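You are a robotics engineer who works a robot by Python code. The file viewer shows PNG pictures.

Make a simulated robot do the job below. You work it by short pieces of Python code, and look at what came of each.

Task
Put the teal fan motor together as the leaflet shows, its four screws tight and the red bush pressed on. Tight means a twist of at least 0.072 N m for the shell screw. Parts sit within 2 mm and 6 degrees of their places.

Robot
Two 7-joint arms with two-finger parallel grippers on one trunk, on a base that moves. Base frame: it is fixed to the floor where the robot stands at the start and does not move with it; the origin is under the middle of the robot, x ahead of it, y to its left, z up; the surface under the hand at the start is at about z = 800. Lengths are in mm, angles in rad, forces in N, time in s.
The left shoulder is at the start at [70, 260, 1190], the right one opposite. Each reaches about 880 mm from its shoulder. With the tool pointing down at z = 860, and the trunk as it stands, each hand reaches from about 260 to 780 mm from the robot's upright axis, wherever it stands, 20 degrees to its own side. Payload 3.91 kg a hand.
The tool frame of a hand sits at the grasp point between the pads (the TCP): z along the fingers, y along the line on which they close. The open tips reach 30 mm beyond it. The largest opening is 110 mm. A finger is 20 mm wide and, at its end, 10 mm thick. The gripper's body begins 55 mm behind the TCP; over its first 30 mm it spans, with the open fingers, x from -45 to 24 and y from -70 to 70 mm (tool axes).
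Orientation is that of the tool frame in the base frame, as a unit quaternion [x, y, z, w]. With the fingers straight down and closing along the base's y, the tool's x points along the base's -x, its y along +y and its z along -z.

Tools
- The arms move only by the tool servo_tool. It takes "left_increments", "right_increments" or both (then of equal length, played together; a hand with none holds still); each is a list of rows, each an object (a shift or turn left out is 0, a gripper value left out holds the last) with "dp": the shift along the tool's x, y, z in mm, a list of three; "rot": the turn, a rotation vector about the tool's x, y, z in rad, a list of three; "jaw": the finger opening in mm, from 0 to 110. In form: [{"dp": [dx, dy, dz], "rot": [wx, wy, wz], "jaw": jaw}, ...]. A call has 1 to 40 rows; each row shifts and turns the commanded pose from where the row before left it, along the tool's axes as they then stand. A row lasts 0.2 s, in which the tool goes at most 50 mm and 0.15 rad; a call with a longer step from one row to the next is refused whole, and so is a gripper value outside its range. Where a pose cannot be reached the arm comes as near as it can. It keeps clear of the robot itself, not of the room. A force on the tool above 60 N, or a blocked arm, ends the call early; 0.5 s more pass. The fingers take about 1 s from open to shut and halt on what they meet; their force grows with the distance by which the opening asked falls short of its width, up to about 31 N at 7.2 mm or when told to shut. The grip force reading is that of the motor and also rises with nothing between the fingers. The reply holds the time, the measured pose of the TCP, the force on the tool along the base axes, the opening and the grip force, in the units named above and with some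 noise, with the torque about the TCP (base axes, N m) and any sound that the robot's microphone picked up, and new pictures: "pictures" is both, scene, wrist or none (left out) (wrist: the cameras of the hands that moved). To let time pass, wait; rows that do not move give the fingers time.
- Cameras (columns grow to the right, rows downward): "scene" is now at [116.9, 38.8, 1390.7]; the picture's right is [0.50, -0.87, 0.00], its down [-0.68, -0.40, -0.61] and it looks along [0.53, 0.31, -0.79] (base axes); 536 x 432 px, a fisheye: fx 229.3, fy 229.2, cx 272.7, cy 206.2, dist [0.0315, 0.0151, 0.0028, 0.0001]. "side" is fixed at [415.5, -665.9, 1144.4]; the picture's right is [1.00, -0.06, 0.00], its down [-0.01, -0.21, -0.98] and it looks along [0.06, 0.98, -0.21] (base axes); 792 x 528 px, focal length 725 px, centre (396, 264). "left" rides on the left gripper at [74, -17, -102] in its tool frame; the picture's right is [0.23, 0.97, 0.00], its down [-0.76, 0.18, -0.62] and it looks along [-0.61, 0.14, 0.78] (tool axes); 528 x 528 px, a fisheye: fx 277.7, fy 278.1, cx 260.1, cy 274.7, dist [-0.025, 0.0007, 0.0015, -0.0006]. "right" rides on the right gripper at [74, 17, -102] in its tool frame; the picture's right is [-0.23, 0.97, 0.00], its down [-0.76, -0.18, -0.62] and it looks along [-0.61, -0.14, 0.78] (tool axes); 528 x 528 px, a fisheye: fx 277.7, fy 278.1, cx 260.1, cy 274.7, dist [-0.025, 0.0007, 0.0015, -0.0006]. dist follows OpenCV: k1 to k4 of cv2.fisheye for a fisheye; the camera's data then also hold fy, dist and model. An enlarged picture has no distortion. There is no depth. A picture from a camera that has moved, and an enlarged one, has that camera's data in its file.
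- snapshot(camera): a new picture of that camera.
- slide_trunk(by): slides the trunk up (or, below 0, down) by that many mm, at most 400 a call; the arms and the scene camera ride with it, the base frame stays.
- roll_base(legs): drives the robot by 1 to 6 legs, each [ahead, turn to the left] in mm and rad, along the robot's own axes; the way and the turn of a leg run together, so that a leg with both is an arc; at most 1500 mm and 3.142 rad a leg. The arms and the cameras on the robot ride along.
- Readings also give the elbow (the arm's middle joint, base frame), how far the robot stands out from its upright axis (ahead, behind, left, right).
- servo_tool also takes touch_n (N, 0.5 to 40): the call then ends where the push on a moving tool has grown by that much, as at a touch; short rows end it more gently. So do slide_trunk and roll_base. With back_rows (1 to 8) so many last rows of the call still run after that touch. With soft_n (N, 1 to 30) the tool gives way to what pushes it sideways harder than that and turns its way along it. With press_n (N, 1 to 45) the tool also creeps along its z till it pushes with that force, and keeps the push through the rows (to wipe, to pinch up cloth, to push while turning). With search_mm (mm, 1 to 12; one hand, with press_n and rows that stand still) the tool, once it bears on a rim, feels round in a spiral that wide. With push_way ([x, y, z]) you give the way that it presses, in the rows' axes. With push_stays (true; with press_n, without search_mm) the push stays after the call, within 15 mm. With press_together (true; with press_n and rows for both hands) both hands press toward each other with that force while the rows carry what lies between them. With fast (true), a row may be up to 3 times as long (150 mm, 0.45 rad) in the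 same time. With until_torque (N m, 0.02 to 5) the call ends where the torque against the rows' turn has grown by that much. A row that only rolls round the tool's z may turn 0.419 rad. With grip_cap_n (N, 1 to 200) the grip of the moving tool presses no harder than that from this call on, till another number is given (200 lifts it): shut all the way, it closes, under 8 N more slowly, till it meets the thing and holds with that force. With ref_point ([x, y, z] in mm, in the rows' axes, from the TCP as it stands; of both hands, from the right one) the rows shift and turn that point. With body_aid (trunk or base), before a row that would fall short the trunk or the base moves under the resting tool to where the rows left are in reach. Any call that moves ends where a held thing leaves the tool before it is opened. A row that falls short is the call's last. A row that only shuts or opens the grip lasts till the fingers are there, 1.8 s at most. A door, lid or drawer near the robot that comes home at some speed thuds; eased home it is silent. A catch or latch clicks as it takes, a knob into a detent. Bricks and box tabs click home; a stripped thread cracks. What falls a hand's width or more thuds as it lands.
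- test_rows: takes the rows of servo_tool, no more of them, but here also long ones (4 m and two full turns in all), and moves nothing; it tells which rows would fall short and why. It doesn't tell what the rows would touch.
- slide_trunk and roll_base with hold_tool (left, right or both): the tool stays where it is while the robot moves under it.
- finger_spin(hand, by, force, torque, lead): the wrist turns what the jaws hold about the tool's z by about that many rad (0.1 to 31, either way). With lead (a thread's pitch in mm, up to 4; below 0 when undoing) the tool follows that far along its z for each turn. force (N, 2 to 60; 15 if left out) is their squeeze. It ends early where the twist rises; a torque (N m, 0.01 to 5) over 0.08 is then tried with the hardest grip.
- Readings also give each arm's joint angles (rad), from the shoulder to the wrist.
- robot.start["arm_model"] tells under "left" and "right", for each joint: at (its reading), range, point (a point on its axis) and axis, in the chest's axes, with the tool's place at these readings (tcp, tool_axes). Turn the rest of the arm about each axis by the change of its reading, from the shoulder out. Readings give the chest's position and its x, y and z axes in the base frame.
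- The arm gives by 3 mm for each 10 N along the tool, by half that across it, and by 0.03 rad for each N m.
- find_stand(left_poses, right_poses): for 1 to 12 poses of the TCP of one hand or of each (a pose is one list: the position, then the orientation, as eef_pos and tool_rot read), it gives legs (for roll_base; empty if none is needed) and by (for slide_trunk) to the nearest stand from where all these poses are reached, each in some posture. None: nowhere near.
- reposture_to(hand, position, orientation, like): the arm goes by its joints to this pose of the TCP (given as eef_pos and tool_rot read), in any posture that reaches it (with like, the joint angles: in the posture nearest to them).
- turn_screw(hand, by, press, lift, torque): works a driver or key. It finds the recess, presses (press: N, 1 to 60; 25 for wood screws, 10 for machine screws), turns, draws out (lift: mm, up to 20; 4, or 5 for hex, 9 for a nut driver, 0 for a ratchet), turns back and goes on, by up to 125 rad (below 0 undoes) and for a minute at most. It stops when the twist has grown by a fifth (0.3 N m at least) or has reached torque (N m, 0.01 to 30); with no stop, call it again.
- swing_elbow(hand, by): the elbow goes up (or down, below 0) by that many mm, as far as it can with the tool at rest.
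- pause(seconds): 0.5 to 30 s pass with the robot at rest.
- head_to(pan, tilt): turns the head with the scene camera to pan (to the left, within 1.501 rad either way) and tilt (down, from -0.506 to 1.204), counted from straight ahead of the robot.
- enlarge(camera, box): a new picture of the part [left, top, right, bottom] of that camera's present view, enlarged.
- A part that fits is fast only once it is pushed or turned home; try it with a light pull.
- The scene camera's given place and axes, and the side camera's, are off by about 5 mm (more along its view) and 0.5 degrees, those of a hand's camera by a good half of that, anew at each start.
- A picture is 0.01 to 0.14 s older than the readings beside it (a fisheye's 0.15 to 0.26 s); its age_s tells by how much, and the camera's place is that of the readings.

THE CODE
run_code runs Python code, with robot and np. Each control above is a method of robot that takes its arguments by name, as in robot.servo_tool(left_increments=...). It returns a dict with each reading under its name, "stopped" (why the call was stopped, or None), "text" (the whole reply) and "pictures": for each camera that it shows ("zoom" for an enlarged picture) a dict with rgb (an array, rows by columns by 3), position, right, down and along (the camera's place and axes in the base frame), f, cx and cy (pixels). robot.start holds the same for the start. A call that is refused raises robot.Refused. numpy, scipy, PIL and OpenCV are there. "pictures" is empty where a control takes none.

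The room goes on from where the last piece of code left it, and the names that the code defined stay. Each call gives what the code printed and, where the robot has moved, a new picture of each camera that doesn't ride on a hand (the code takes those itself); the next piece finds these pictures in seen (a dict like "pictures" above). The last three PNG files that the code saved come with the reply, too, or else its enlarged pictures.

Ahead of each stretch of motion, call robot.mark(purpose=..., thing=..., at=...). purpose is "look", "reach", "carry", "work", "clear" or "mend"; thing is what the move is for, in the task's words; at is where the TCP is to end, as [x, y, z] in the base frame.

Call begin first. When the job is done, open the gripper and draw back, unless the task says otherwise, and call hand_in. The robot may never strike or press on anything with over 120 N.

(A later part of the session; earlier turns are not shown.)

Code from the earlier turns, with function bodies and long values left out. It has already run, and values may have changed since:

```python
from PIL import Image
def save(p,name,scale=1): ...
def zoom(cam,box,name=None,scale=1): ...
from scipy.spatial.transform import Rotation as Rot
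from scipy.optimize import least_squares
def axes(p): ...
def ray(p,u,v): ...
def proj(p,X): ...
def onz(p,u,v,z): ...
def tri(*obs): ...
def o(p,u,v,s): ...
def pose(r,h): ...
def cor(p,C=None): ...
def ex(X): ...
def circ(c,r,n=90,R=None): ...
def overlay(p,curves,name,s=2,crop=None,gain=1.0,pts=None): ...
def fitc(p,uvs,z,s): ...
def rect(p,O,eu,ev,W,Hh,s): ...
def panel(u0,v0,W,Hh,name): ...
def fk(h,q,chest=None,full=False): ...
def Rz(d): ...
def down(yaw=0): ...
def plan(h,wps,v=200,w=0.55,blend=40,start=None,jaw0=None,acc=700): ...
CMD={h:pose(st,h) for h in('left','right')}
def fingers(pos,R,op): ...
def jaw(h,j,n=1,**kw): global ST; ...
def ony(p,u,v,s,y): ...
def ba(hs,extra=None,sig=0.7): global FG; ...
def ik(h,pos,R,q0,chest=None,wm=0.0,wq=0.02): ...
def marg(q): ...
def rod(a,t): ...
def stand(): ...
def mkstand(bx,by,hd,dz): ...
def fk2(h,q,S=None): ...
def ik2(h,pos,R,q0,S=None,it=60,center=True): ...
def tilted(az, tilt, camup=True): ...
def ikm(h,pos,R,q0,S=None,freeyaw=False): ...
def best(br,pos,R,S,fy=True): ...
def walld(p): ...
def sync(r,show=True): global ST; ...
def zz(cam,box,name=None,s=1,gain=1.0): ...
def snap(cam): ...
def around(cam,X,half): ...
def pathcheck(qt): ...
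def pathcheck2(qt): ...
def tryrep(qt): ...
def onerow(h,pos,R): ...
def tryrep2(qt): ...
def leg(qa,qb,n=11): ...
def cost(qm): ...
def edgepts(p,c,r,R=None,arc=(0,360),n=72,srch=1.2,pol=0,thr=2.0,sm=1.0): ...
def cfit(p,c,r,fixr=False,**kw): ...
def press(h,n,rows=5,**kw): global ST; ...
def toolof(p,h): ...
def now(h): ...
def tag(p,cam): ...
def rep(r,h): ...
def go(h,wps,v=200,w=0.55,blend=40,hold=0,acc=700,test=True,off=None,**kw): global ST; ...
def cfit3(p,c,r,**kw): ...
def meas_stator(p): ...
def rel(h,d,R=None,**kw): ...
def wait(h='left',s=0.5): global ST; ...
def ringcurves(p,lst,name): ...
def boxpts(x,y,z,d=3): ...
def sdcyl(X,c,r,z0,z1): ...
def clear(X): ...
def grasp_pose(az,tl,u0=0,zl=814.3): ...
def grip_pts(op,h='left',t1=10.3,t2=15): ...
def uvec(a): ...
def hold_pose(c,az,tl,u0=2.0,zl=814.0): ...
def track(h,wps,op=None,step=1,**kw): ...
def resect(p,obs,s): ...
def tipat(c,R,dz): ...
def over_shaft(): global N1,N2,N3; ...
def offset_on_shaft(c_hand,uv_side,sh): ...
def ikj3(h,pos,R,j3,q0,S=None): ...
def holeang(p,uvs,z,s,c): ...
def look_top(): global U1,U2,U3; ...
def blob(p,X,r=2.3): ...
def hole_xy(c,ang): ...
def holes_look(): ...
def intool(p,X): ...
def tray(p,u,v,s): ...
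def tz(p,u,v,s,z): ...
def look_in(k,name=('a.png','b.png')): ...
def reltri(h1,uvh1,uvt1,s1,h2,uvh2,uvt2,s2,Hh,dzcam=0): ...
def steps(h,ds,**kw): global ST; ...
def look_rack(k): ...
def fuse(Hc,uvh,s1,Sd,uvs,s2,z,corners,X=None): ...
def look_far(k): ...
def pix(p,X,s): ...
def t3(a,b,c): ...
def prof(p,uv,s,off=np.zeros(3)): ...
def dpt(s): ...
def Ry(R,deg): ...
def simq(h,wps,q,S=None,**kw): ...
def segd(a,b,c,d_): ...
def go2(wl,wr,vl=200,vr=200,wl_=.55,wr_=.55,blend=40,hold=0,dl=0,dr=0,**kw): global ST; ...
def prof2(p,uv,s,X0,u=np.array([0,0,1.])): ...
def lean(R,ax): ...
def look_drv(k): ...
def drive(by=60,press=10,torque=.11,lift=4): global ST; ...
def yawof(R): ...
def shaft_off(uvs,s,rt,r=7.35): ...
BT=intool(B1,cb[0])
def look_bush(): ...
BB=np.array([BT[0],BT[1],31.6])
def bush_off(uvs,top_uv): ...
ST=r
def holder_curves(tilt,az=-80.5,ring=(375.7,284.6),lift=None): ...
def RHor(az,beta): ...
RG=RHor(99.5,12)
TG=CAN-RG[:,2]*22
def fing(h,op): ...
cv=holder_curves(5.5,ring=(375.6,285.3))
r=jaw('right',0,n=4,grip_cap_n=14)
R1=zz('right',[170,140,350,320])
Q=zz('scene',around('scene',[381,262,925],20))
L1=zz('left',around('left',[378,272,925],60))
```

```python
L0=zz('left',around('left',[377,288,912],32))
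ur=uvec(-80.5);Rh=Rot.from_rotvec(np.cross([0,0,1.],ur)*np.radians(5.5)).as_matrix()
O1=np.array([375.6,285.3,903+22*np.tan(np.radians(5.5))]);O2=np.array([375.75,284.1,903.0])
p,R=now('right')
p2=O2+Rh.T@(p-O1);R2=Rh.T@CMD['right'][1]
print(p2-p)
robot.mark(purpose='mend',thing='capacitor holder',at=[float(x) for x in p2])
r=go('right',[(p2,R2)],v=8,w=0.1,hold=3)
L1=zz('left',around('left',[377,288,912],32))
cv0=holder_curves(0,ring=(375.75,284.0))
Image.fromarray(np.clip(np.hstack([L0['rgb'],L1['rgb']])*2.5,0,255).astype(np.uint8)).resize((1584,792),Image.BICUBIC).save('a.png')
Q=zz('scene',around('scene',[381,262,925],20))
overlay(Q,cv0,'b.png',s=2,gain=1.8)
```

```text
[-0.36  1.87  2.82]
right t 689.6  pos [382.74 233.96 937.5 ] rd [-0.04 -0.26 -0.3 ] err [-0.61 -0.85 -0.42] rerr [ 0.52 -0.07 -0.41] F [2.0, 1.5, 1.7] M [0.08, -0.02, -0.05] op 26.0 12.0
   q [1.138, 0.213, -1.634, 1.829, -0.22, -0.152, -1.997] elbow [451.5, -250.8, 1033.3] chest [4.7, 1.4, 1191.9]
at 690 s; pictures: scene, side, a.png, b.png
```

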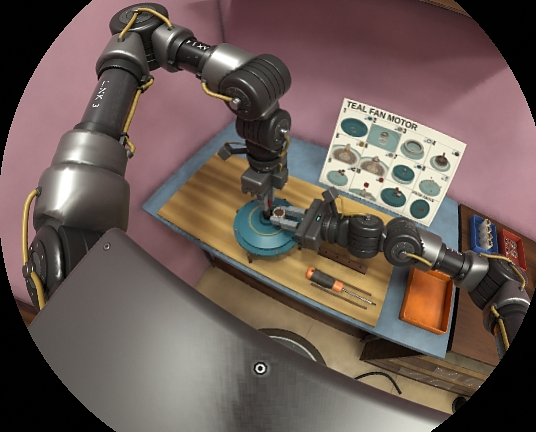

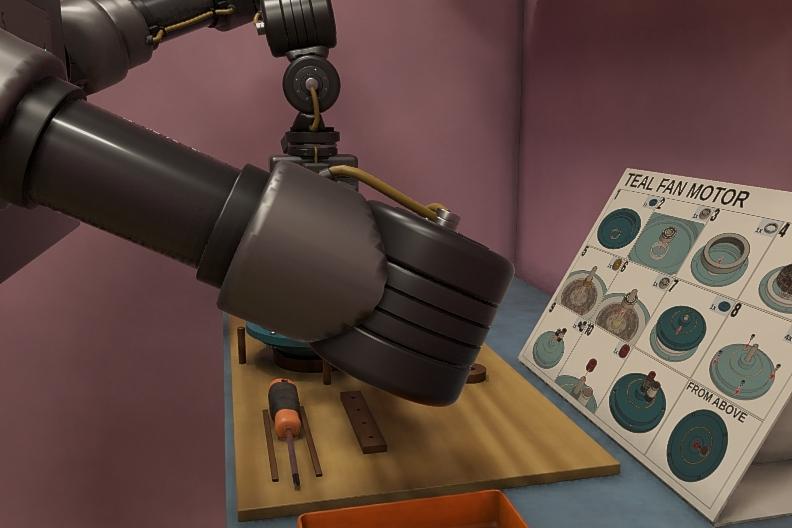

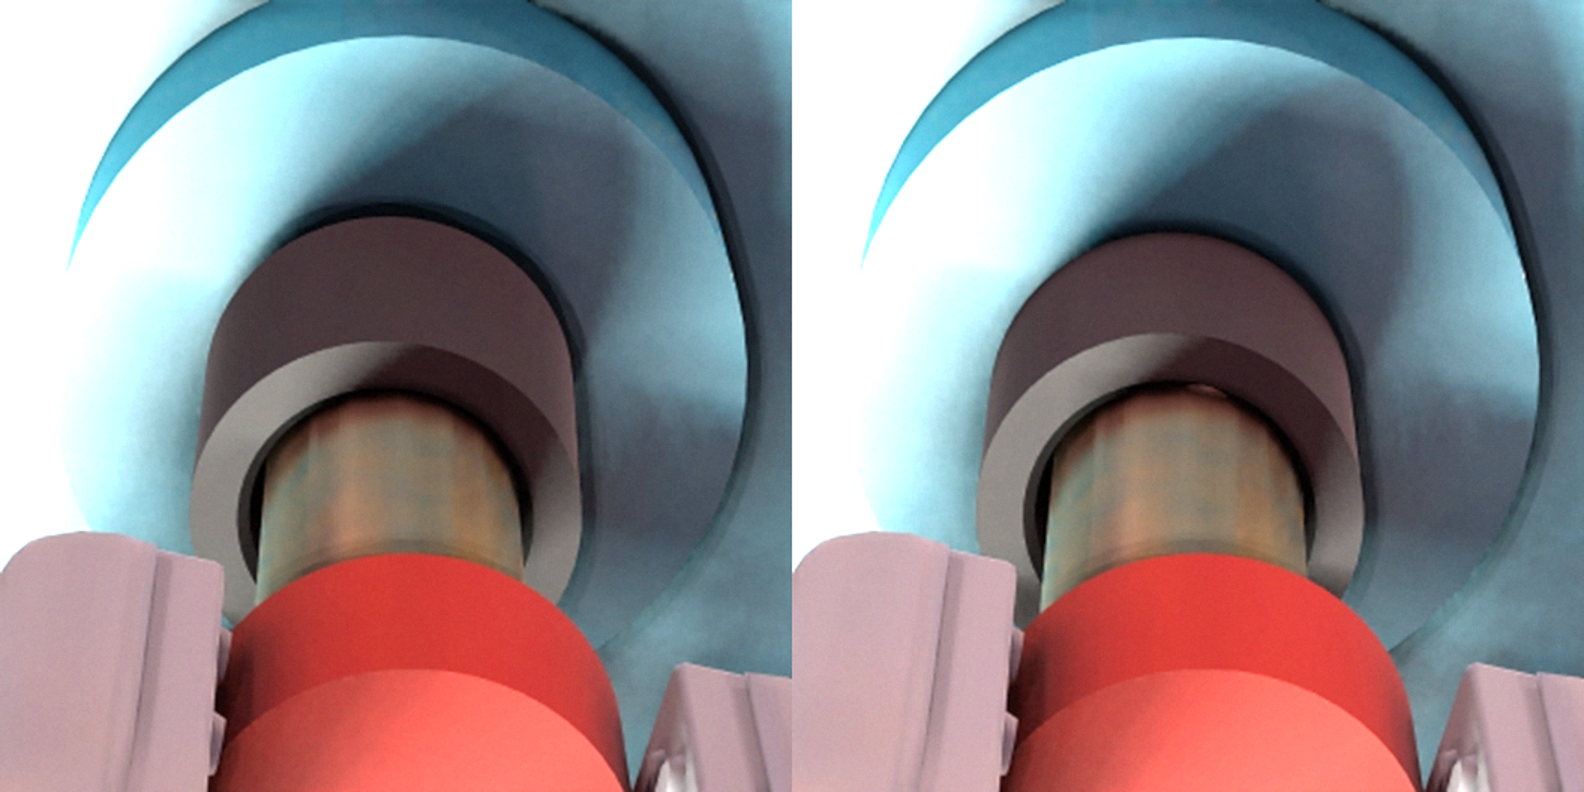

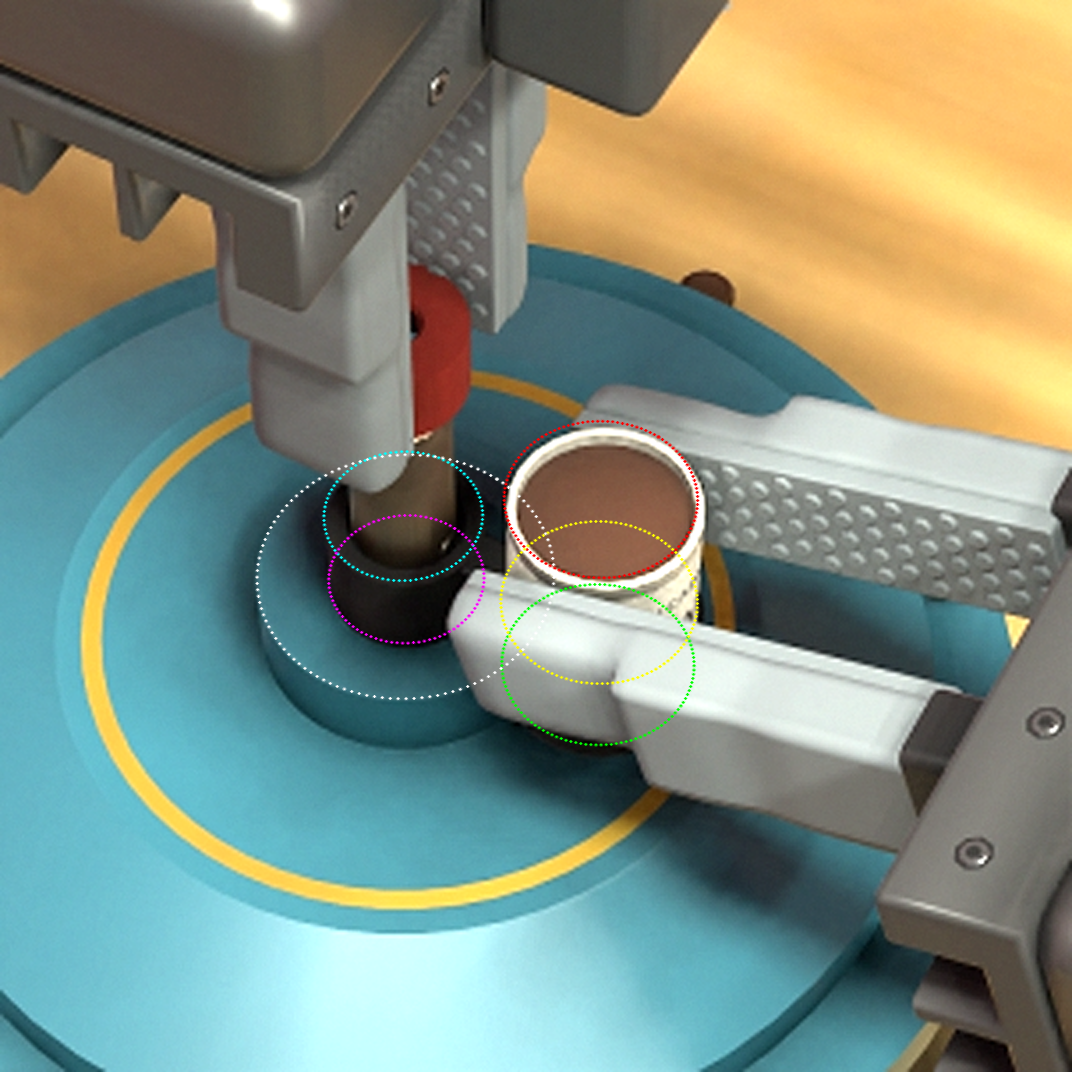

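```python
wait('right',0.6); print(ST['left_force'])
R1=zz('right',around('right',[376.5,285,950],32),'a.png',2,2.0)
B1=zz('left',around('left',[376.5,285,948],50),'b.png',2,2.0)
B3=zz('scene',around('scene',[376.5,285,945],16),'c.png',1.6,2.0)
```

```text
right t 690.2  pos [382.72 233.98 937.42] rd [-0.02 -0.28 -0.22] err [-0.62 -0.83 -0.49] rerr [ 0.53 -0.05 -0.41] F [0.9, 2.3, 0.6] M [0.1, 0.0, -0.1] op 26.0 11.1
   q [1.138, 0.215, -1.634, 1.829, -0.218, -0.152, -1.997] elbow [451.5, -250.8, 1033.3] chest [4.6, 1.4, 1191.9]
[0.8, 0.7, 0.0]
at 690 s; pictures: scene, side, a.png, b.png, c.png
```

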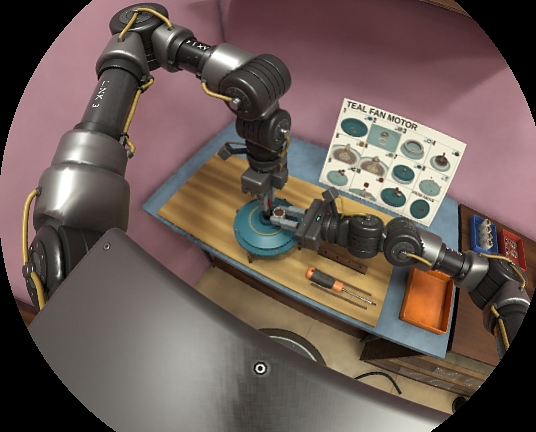

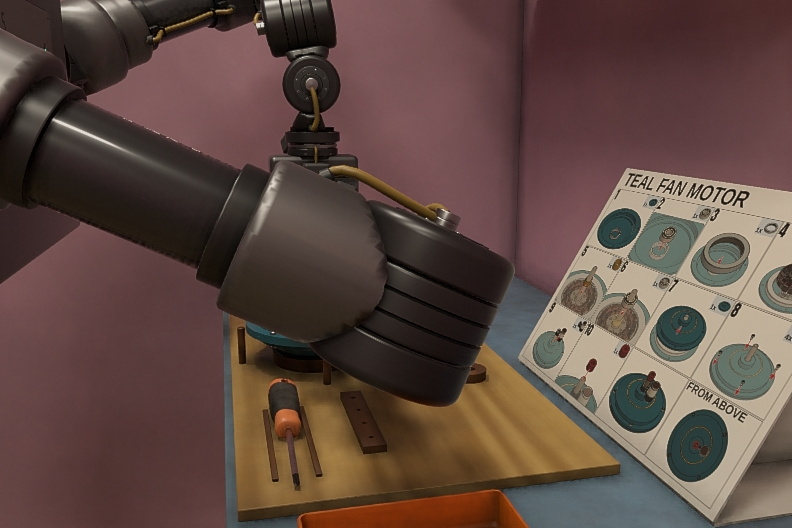

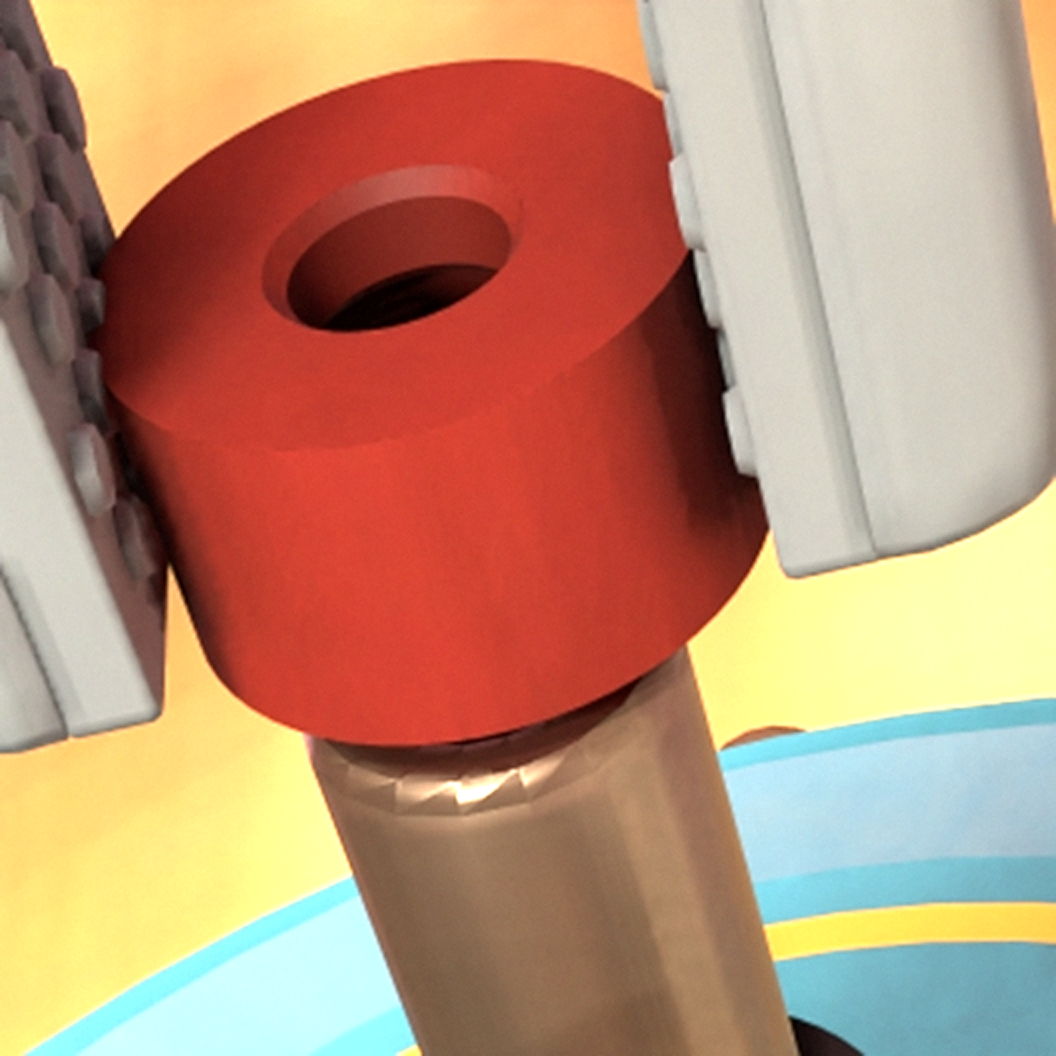

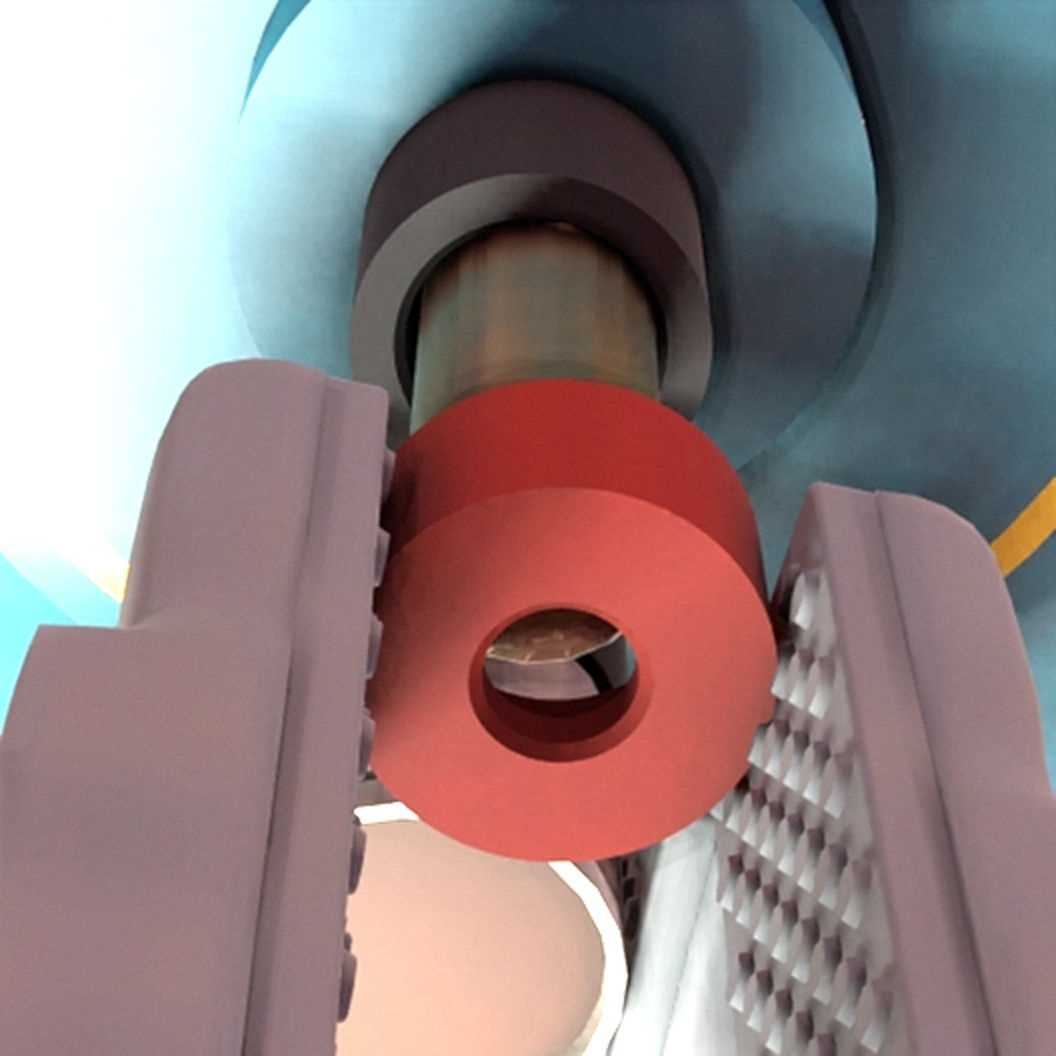

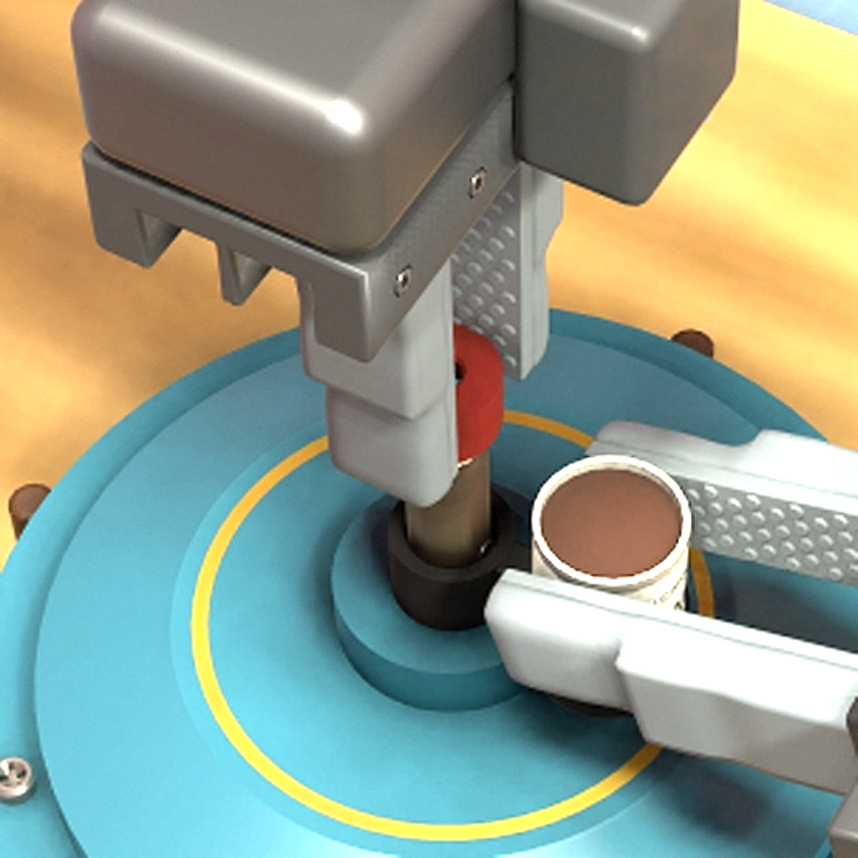

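```python
def rel_right(R1,hole_pts,shaft_pts,zb,zs=946.1,rs=7.5,s=2):
    q=cor(R1)
    H=np.array([onz(*o(q,*uv,s),zb) for uv in hole_pts]);
    f=least_squares(lambda x:np.hypot(*(H[:,:2]-x[:2]).T)-x[2],[376,285,10])
    E=np.array([onz(*o(q,*uv,s),zs) for uv in shaft_pts])
    g=least_squares(lambda x:np.hypot(*(E[:,:2]-x).T)-rs,[376,285])
    print('bush',f.x,f.fun.round(2),'shaft',g.x,g.fun.round(2),'d',g.x-f.x[:2]);return f.x,g.x
bx,sx=rel_right(R1,[(490,59),(300,108),(150,205),(105,360),(170,432),(290,450),(450,420),(600,345),(680,265),(640,87)],[(313,755),(350,797),(420,816),(500,807),(580,775)],962.8)
overlay(R1,[circ([bx[0],bx[1],962.8],bx[2],120),circ([bx[0],bx[1],950.8],bx[2],120),circ([bx[0],bx[1],946.1],7.5,120),circ([bx[0],bx[1],936],7.5,120),circ([sx[0],sx[1],946.1],7.5,120)],'a.png',s=2,gain=2)
p,R=now('left');b=p+R@BB;print(b)
overlay(B1,[circ(p+R@BT,10.4,120),circ(b,10.4,120),circ([b[0],b[1],b[2]-4.7],7.5,120),circ([b[0],b[1],925],7.5,120)],'b.png',s=2,gain=2)
```

```text
bush [374.11 286.37  11.05] [ 0.09 -0.12  0.09 -0.16  0.18  0.04 -0.11 -0.03  0.04 -0.01] shaft [373.35 284.34] [-0.13  0.06  0.1  -0.01 -0.1 ] d [-0.76 -2.03]
[377.45 286.43 951.  ]
at 690 s; pictures: a.png, b.png
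```

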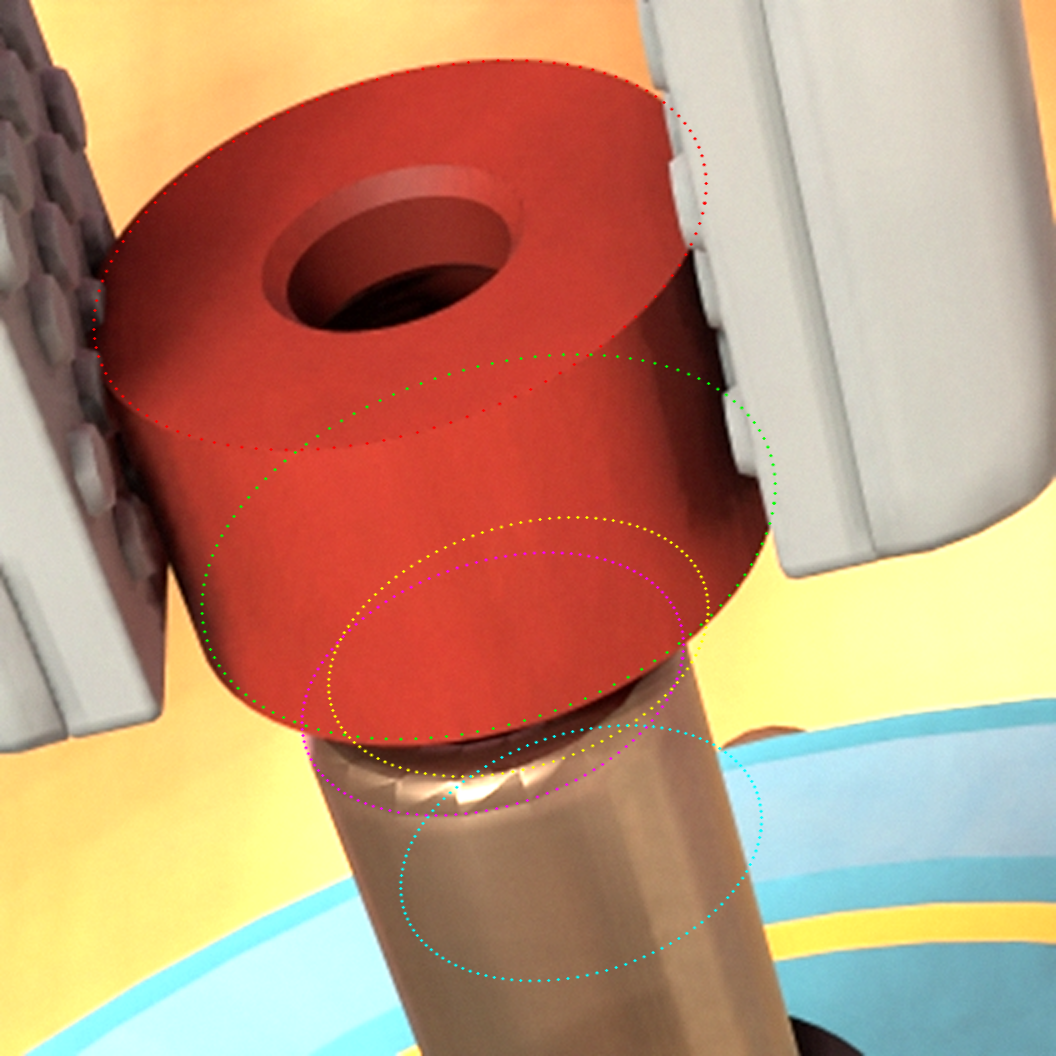

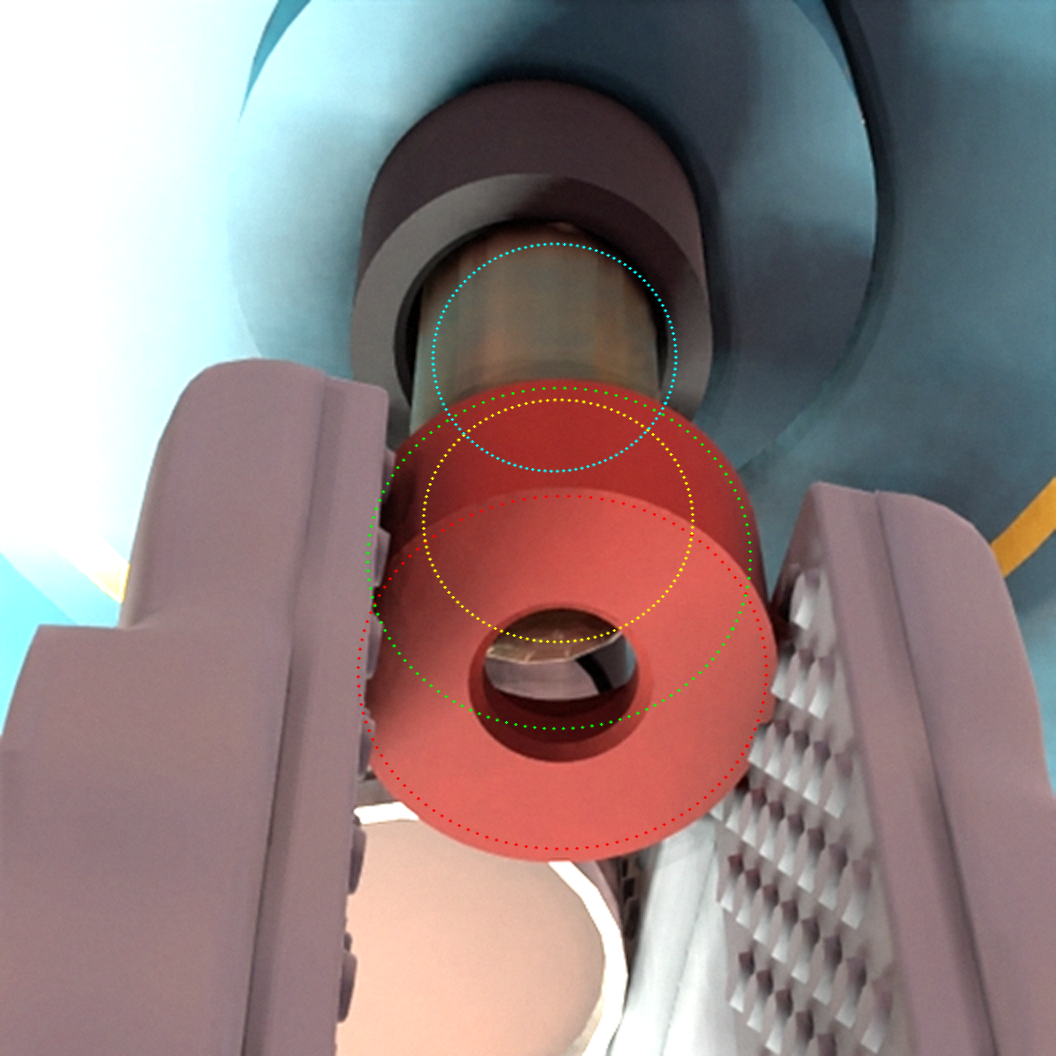

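```python
robot.mark(purpose='carry',thing='red bush',at=[376.2,284.0,980.3])
r=steps('left',[[-0.8,-1.2,-1.2],[0,0,-1.2],[0,0,0],[0,0,0],[0,0,0]])
R1=zz('right',around('right',[376.5,285,950],32),'a.png',2,2.0)
B1=zz('left',around('left',[376.5,285,948],50))
p,R=now('left');b=p+R@BB;print(b)
overlay(B1,[circ(p+R@BT,10.9,120),circ(b,10.9,120),circ([b[0],b[1],946.3],7.5,120),circ([b[0],b[1],925],7.5,120)],'b.png',s=2,gain=2)
```

```text
left t 691.3  pos [375.79 285.01 980.18] rd [ 0.41 -0.61 -0.18] err [-0.64  0.8  -0.02] rerr [ 0.24  0.24 -0.03] F [-0.9, -0.1, 0.0] M [0.03, -0.01, 0.01] op 20.5 31.0
   q [2.047, 0.586, -2.035, 2.311, -1.175, 0.171, 1.684] elbow [310.0, 496.4, 1331.9] chest [4.6, 1.4, 1191.9]
[376.   286.12 948.59]
at 691 s; pictures: scene, side, a.png, b.png
```

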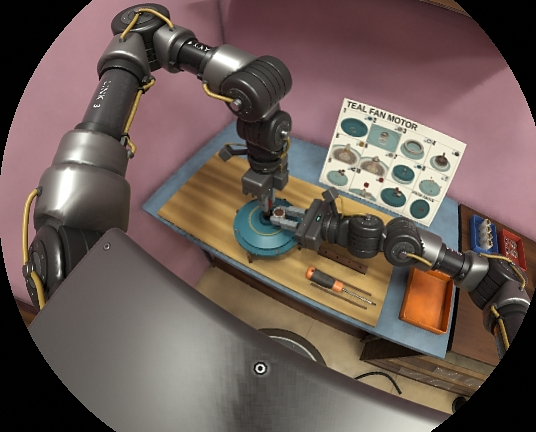

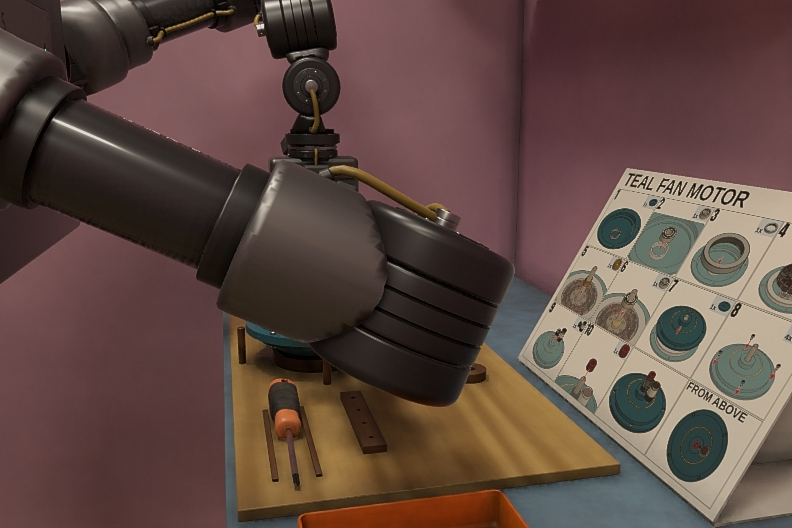

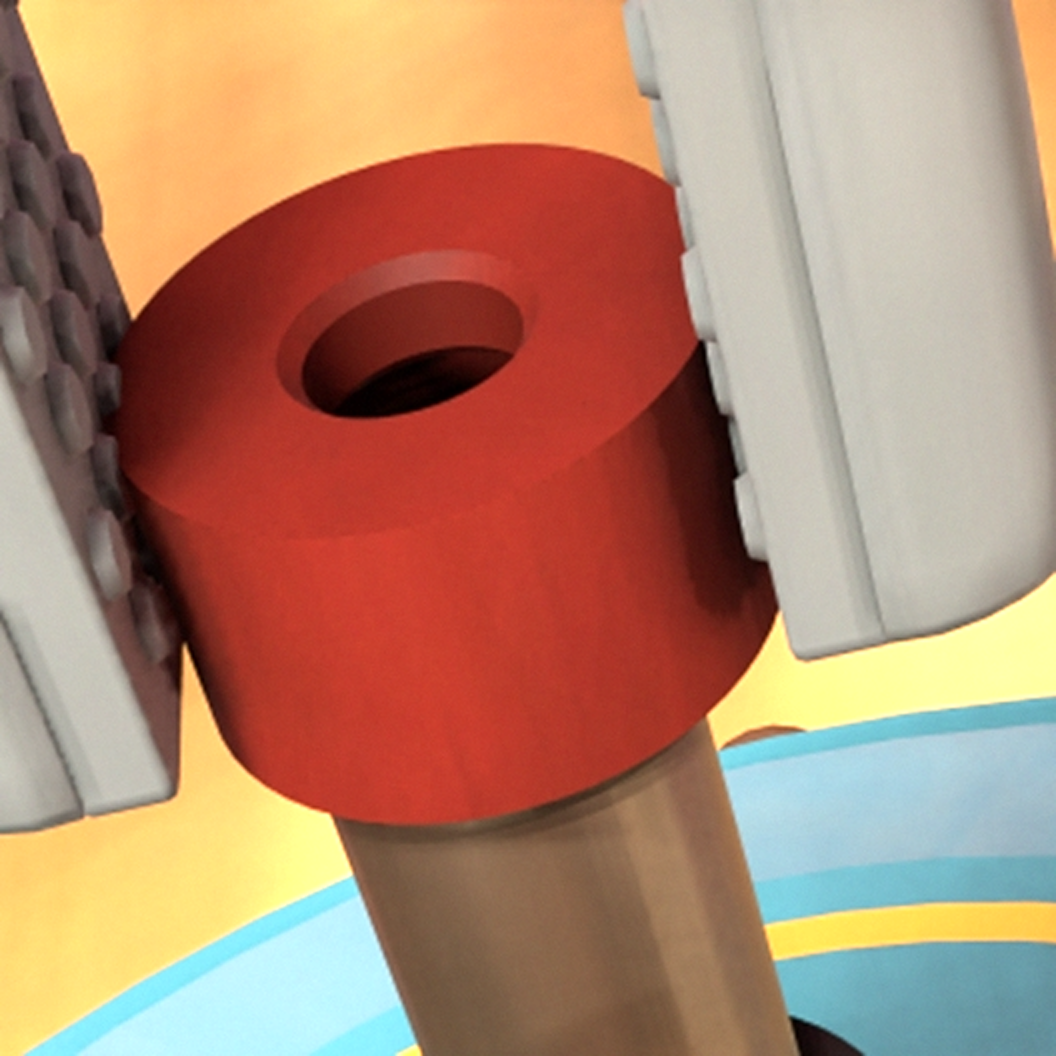

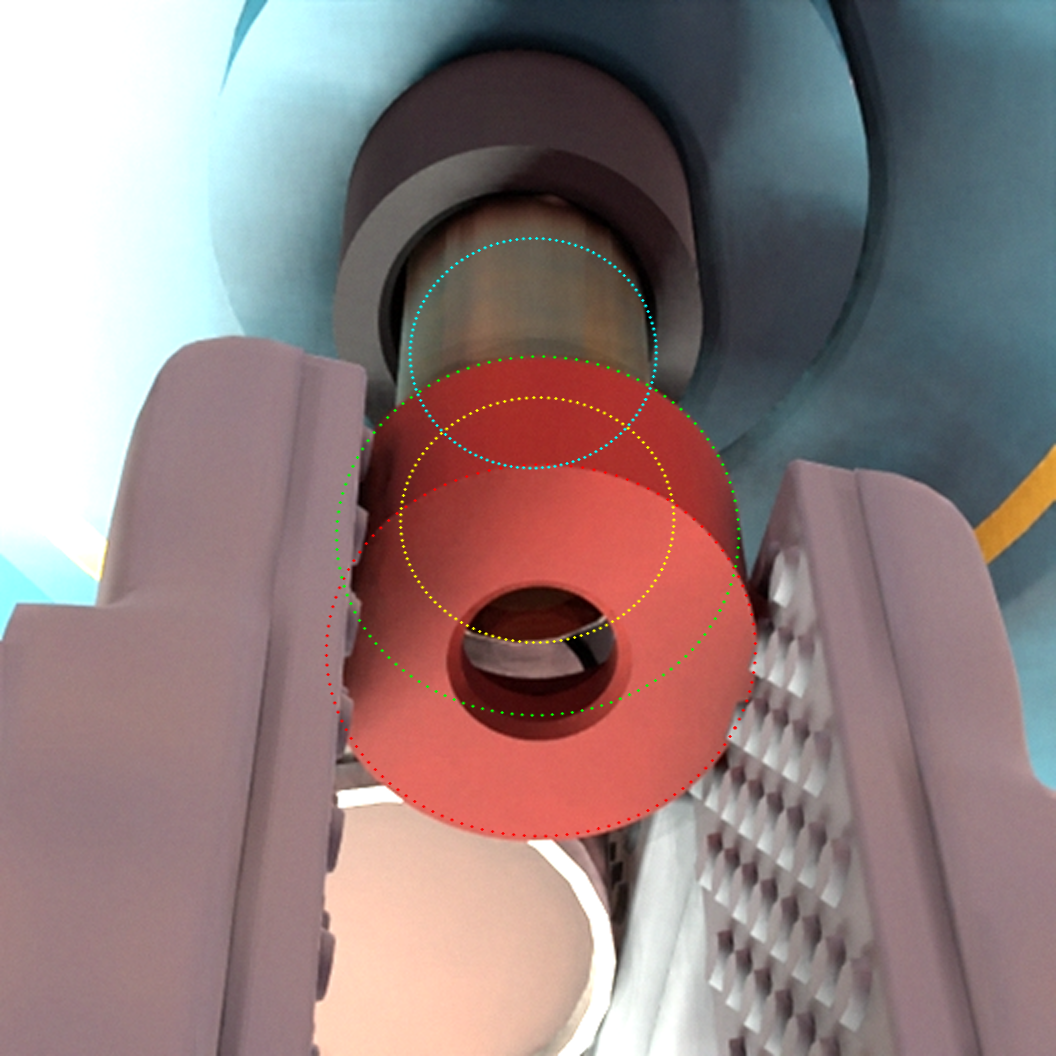

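```python
bx,sx=rel_right(R1,[(500,143),(320,188),(160,287),(123,460),(190,518),(300,539),(460,510),(610,432),(695,350),(650,170)],[(420,836),(500,829),(580,797)],960.3,zs=945.0)
overlay(R1,[circ([bx[0],bx[1],960.3],bx[2],120),circ([bx[0],bx[1],948.3],bx[2],120),circ([bx[0],bx[1],945],7.5,120),circ([bx[0],bx[1],936],7.5,120)],'a.png',s=2,gain=2)
```

```text
bush [374.   285.03  11.11] [ 0.02 -0.22  0.2  -0.1   0.04  0.09 -0.08 -0.14  0.14  0.05] shaft [372.93 284.34] [-0.01  0.02 -0.01] d [-1.07 -0.69]
at 691 s; pictures: a.png
```

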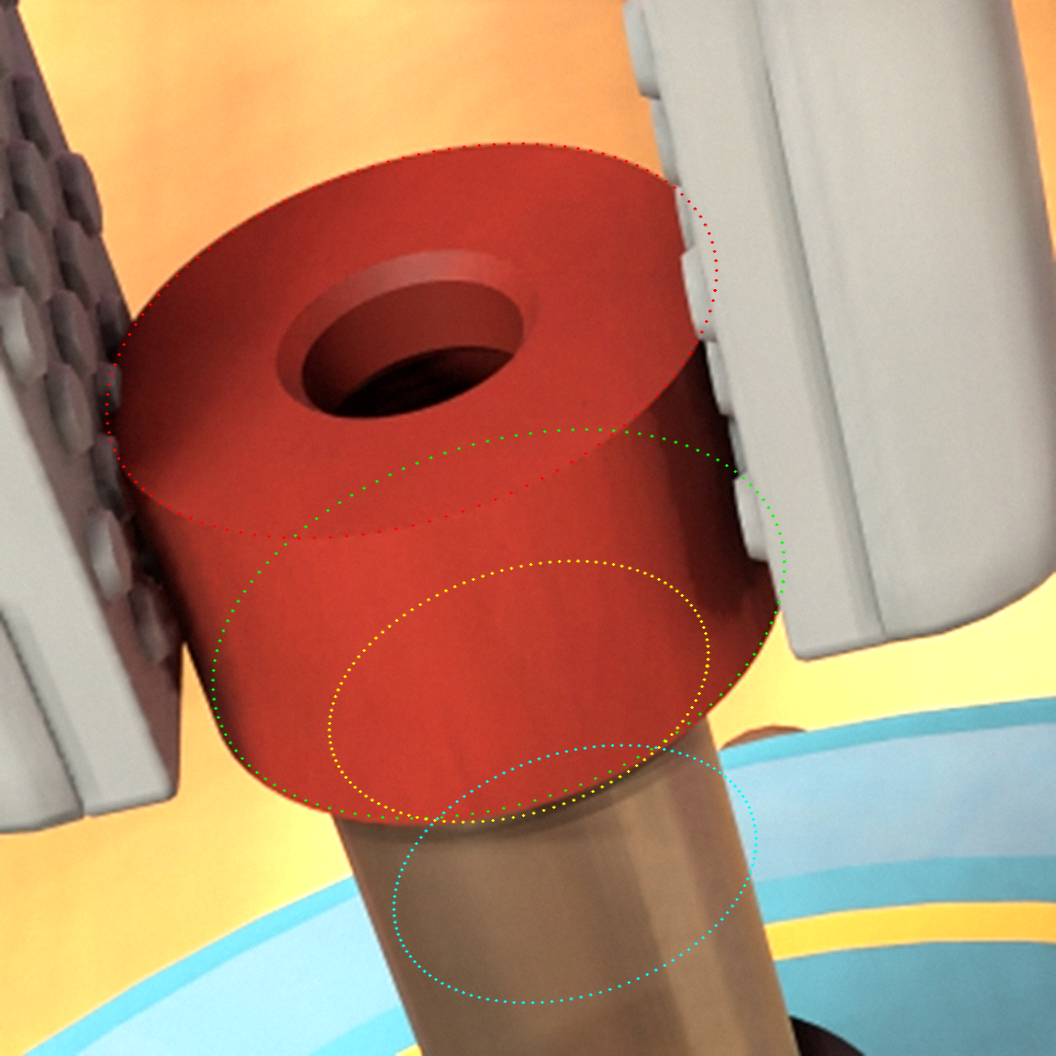

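```python
robot.mark(purpose='work',thing='red bush',at=[375.4,284.8,971.0])
r=steps('left',[[-0.5,-0.1,-0.8],[0,0,-1.2],[0,0,-1.5],[0,0,-1.5],[0,0,-1.5],[0,0,-1.5],[0,0,-1.5],[0,0,-1.5],[0,0,-1.0]],touch_n=7)
print(r['right_force'],r['right_moment'])
R1=zz('right',around('right',[376.5,285,945],32),'a.png',2,2.0)
```

```text
left t 693.8 STOP pos [375.89 283.53 971.33] rd [-0.39  1.17 -0.43] err [ 0.6  -1.38  3.15] rerr [ 0.36 -0.14 -0.01] F [2.3, 1.2, 0.9] M [0.03, -0.08, 0.03] op 20.5 31.2
   q [2.023, 0.583, -2.04, 2.318, -1.175, 0.134, 1.693] elbow [315.5, 493.5, 1324.0] chest [4.7, 1.3, 1191.9]
   >> heard: snap
   >> stopped in row 9 (left hand): the force on the tool changed by as much as was asked; the commanded pose now lies on the row's line, as far along as the tool got
[-0.1, 0.7, 1.8] [0.09, 0.0, -0.02]
at 694 s; pictures: scene, side, a.png
```

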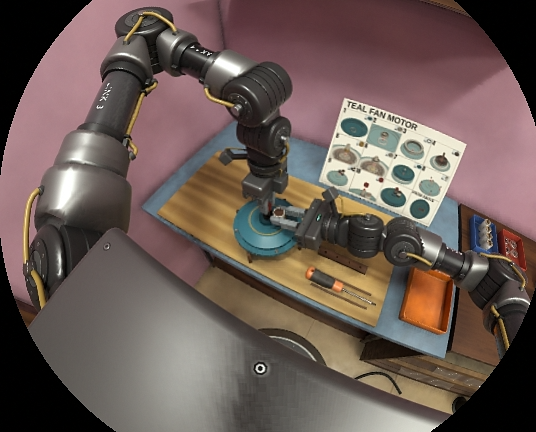

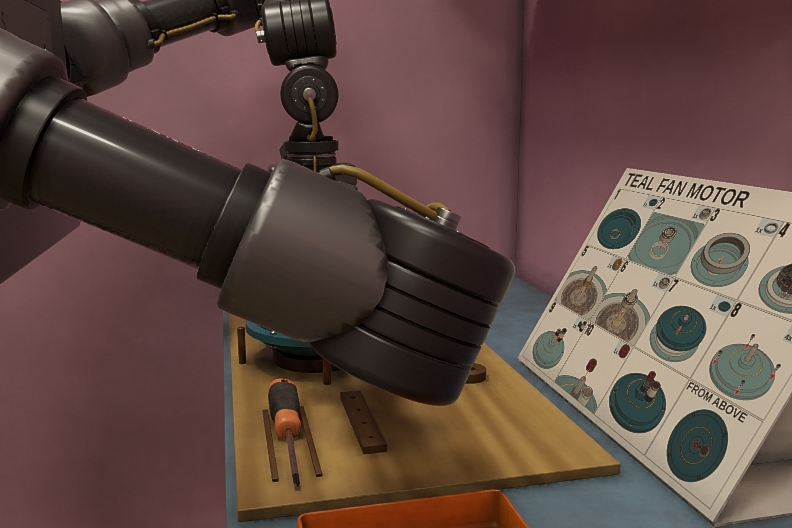

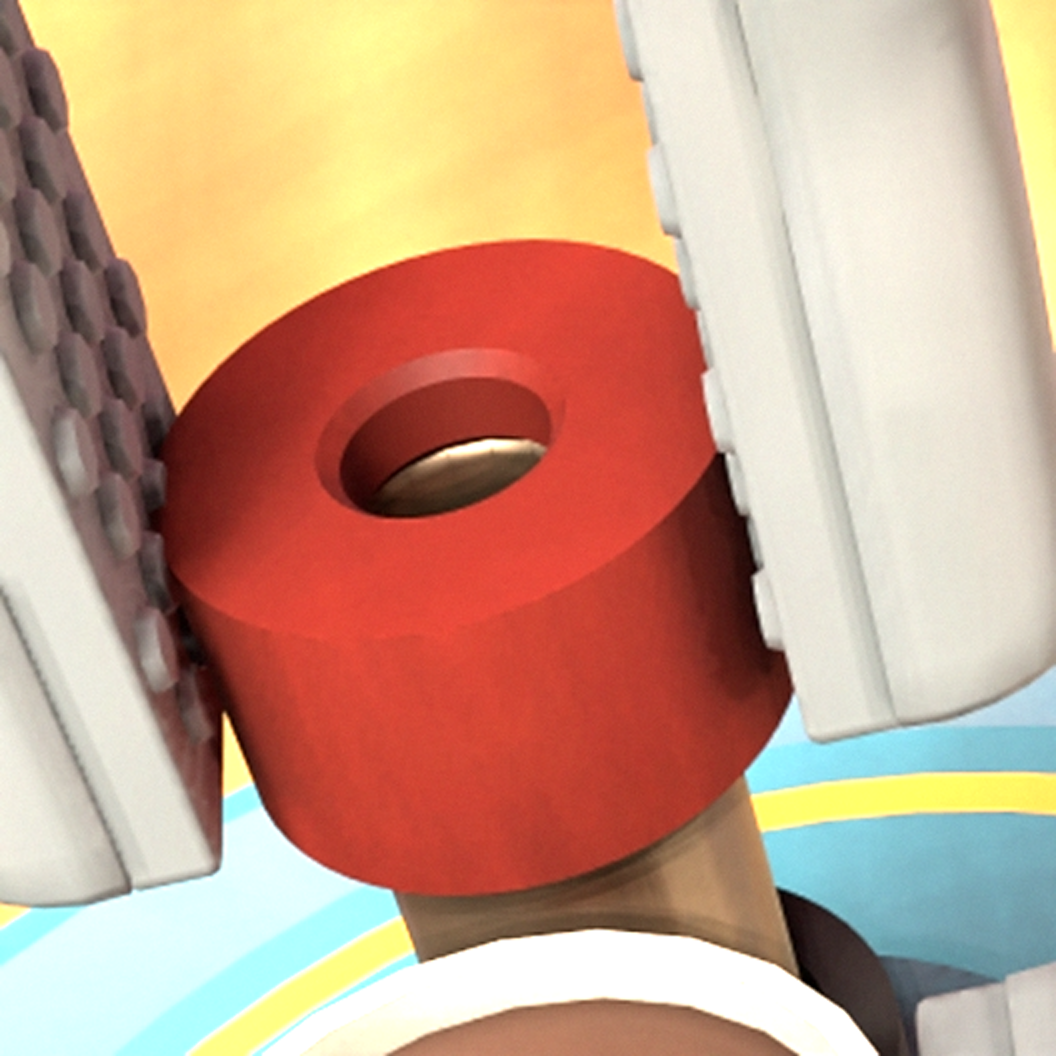

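```python
r=press('left',20,rows=8)
print(r['right_force'],r['right_moment'])
R1=zz('right',around('right',[376.5,285,945],32),'a.png',2,2.0)
```

```text
left t 695.5  pos [376.03 283.25 971.28] rd [-0.43  1.15 -0.48] err [ 0.74 -1.66  3.09] rerr [ 0.36 -0.02  0.03] F [1.2, 3.4, 19.0] M [0.13, -0.05, 0.04] op 20.5 31.3
   q [2.019, 0.583, -2.039, 2.313, -1.176, 0.136, 1.688] elbow [316.0, 492.8, 1320.1] chest [3.3, -0.1, 1191.7]
[1.4, 1.5, -0.4] [0.03, -0.04, -0.05]
at 696 s; pictures: scene, side, a.png
```

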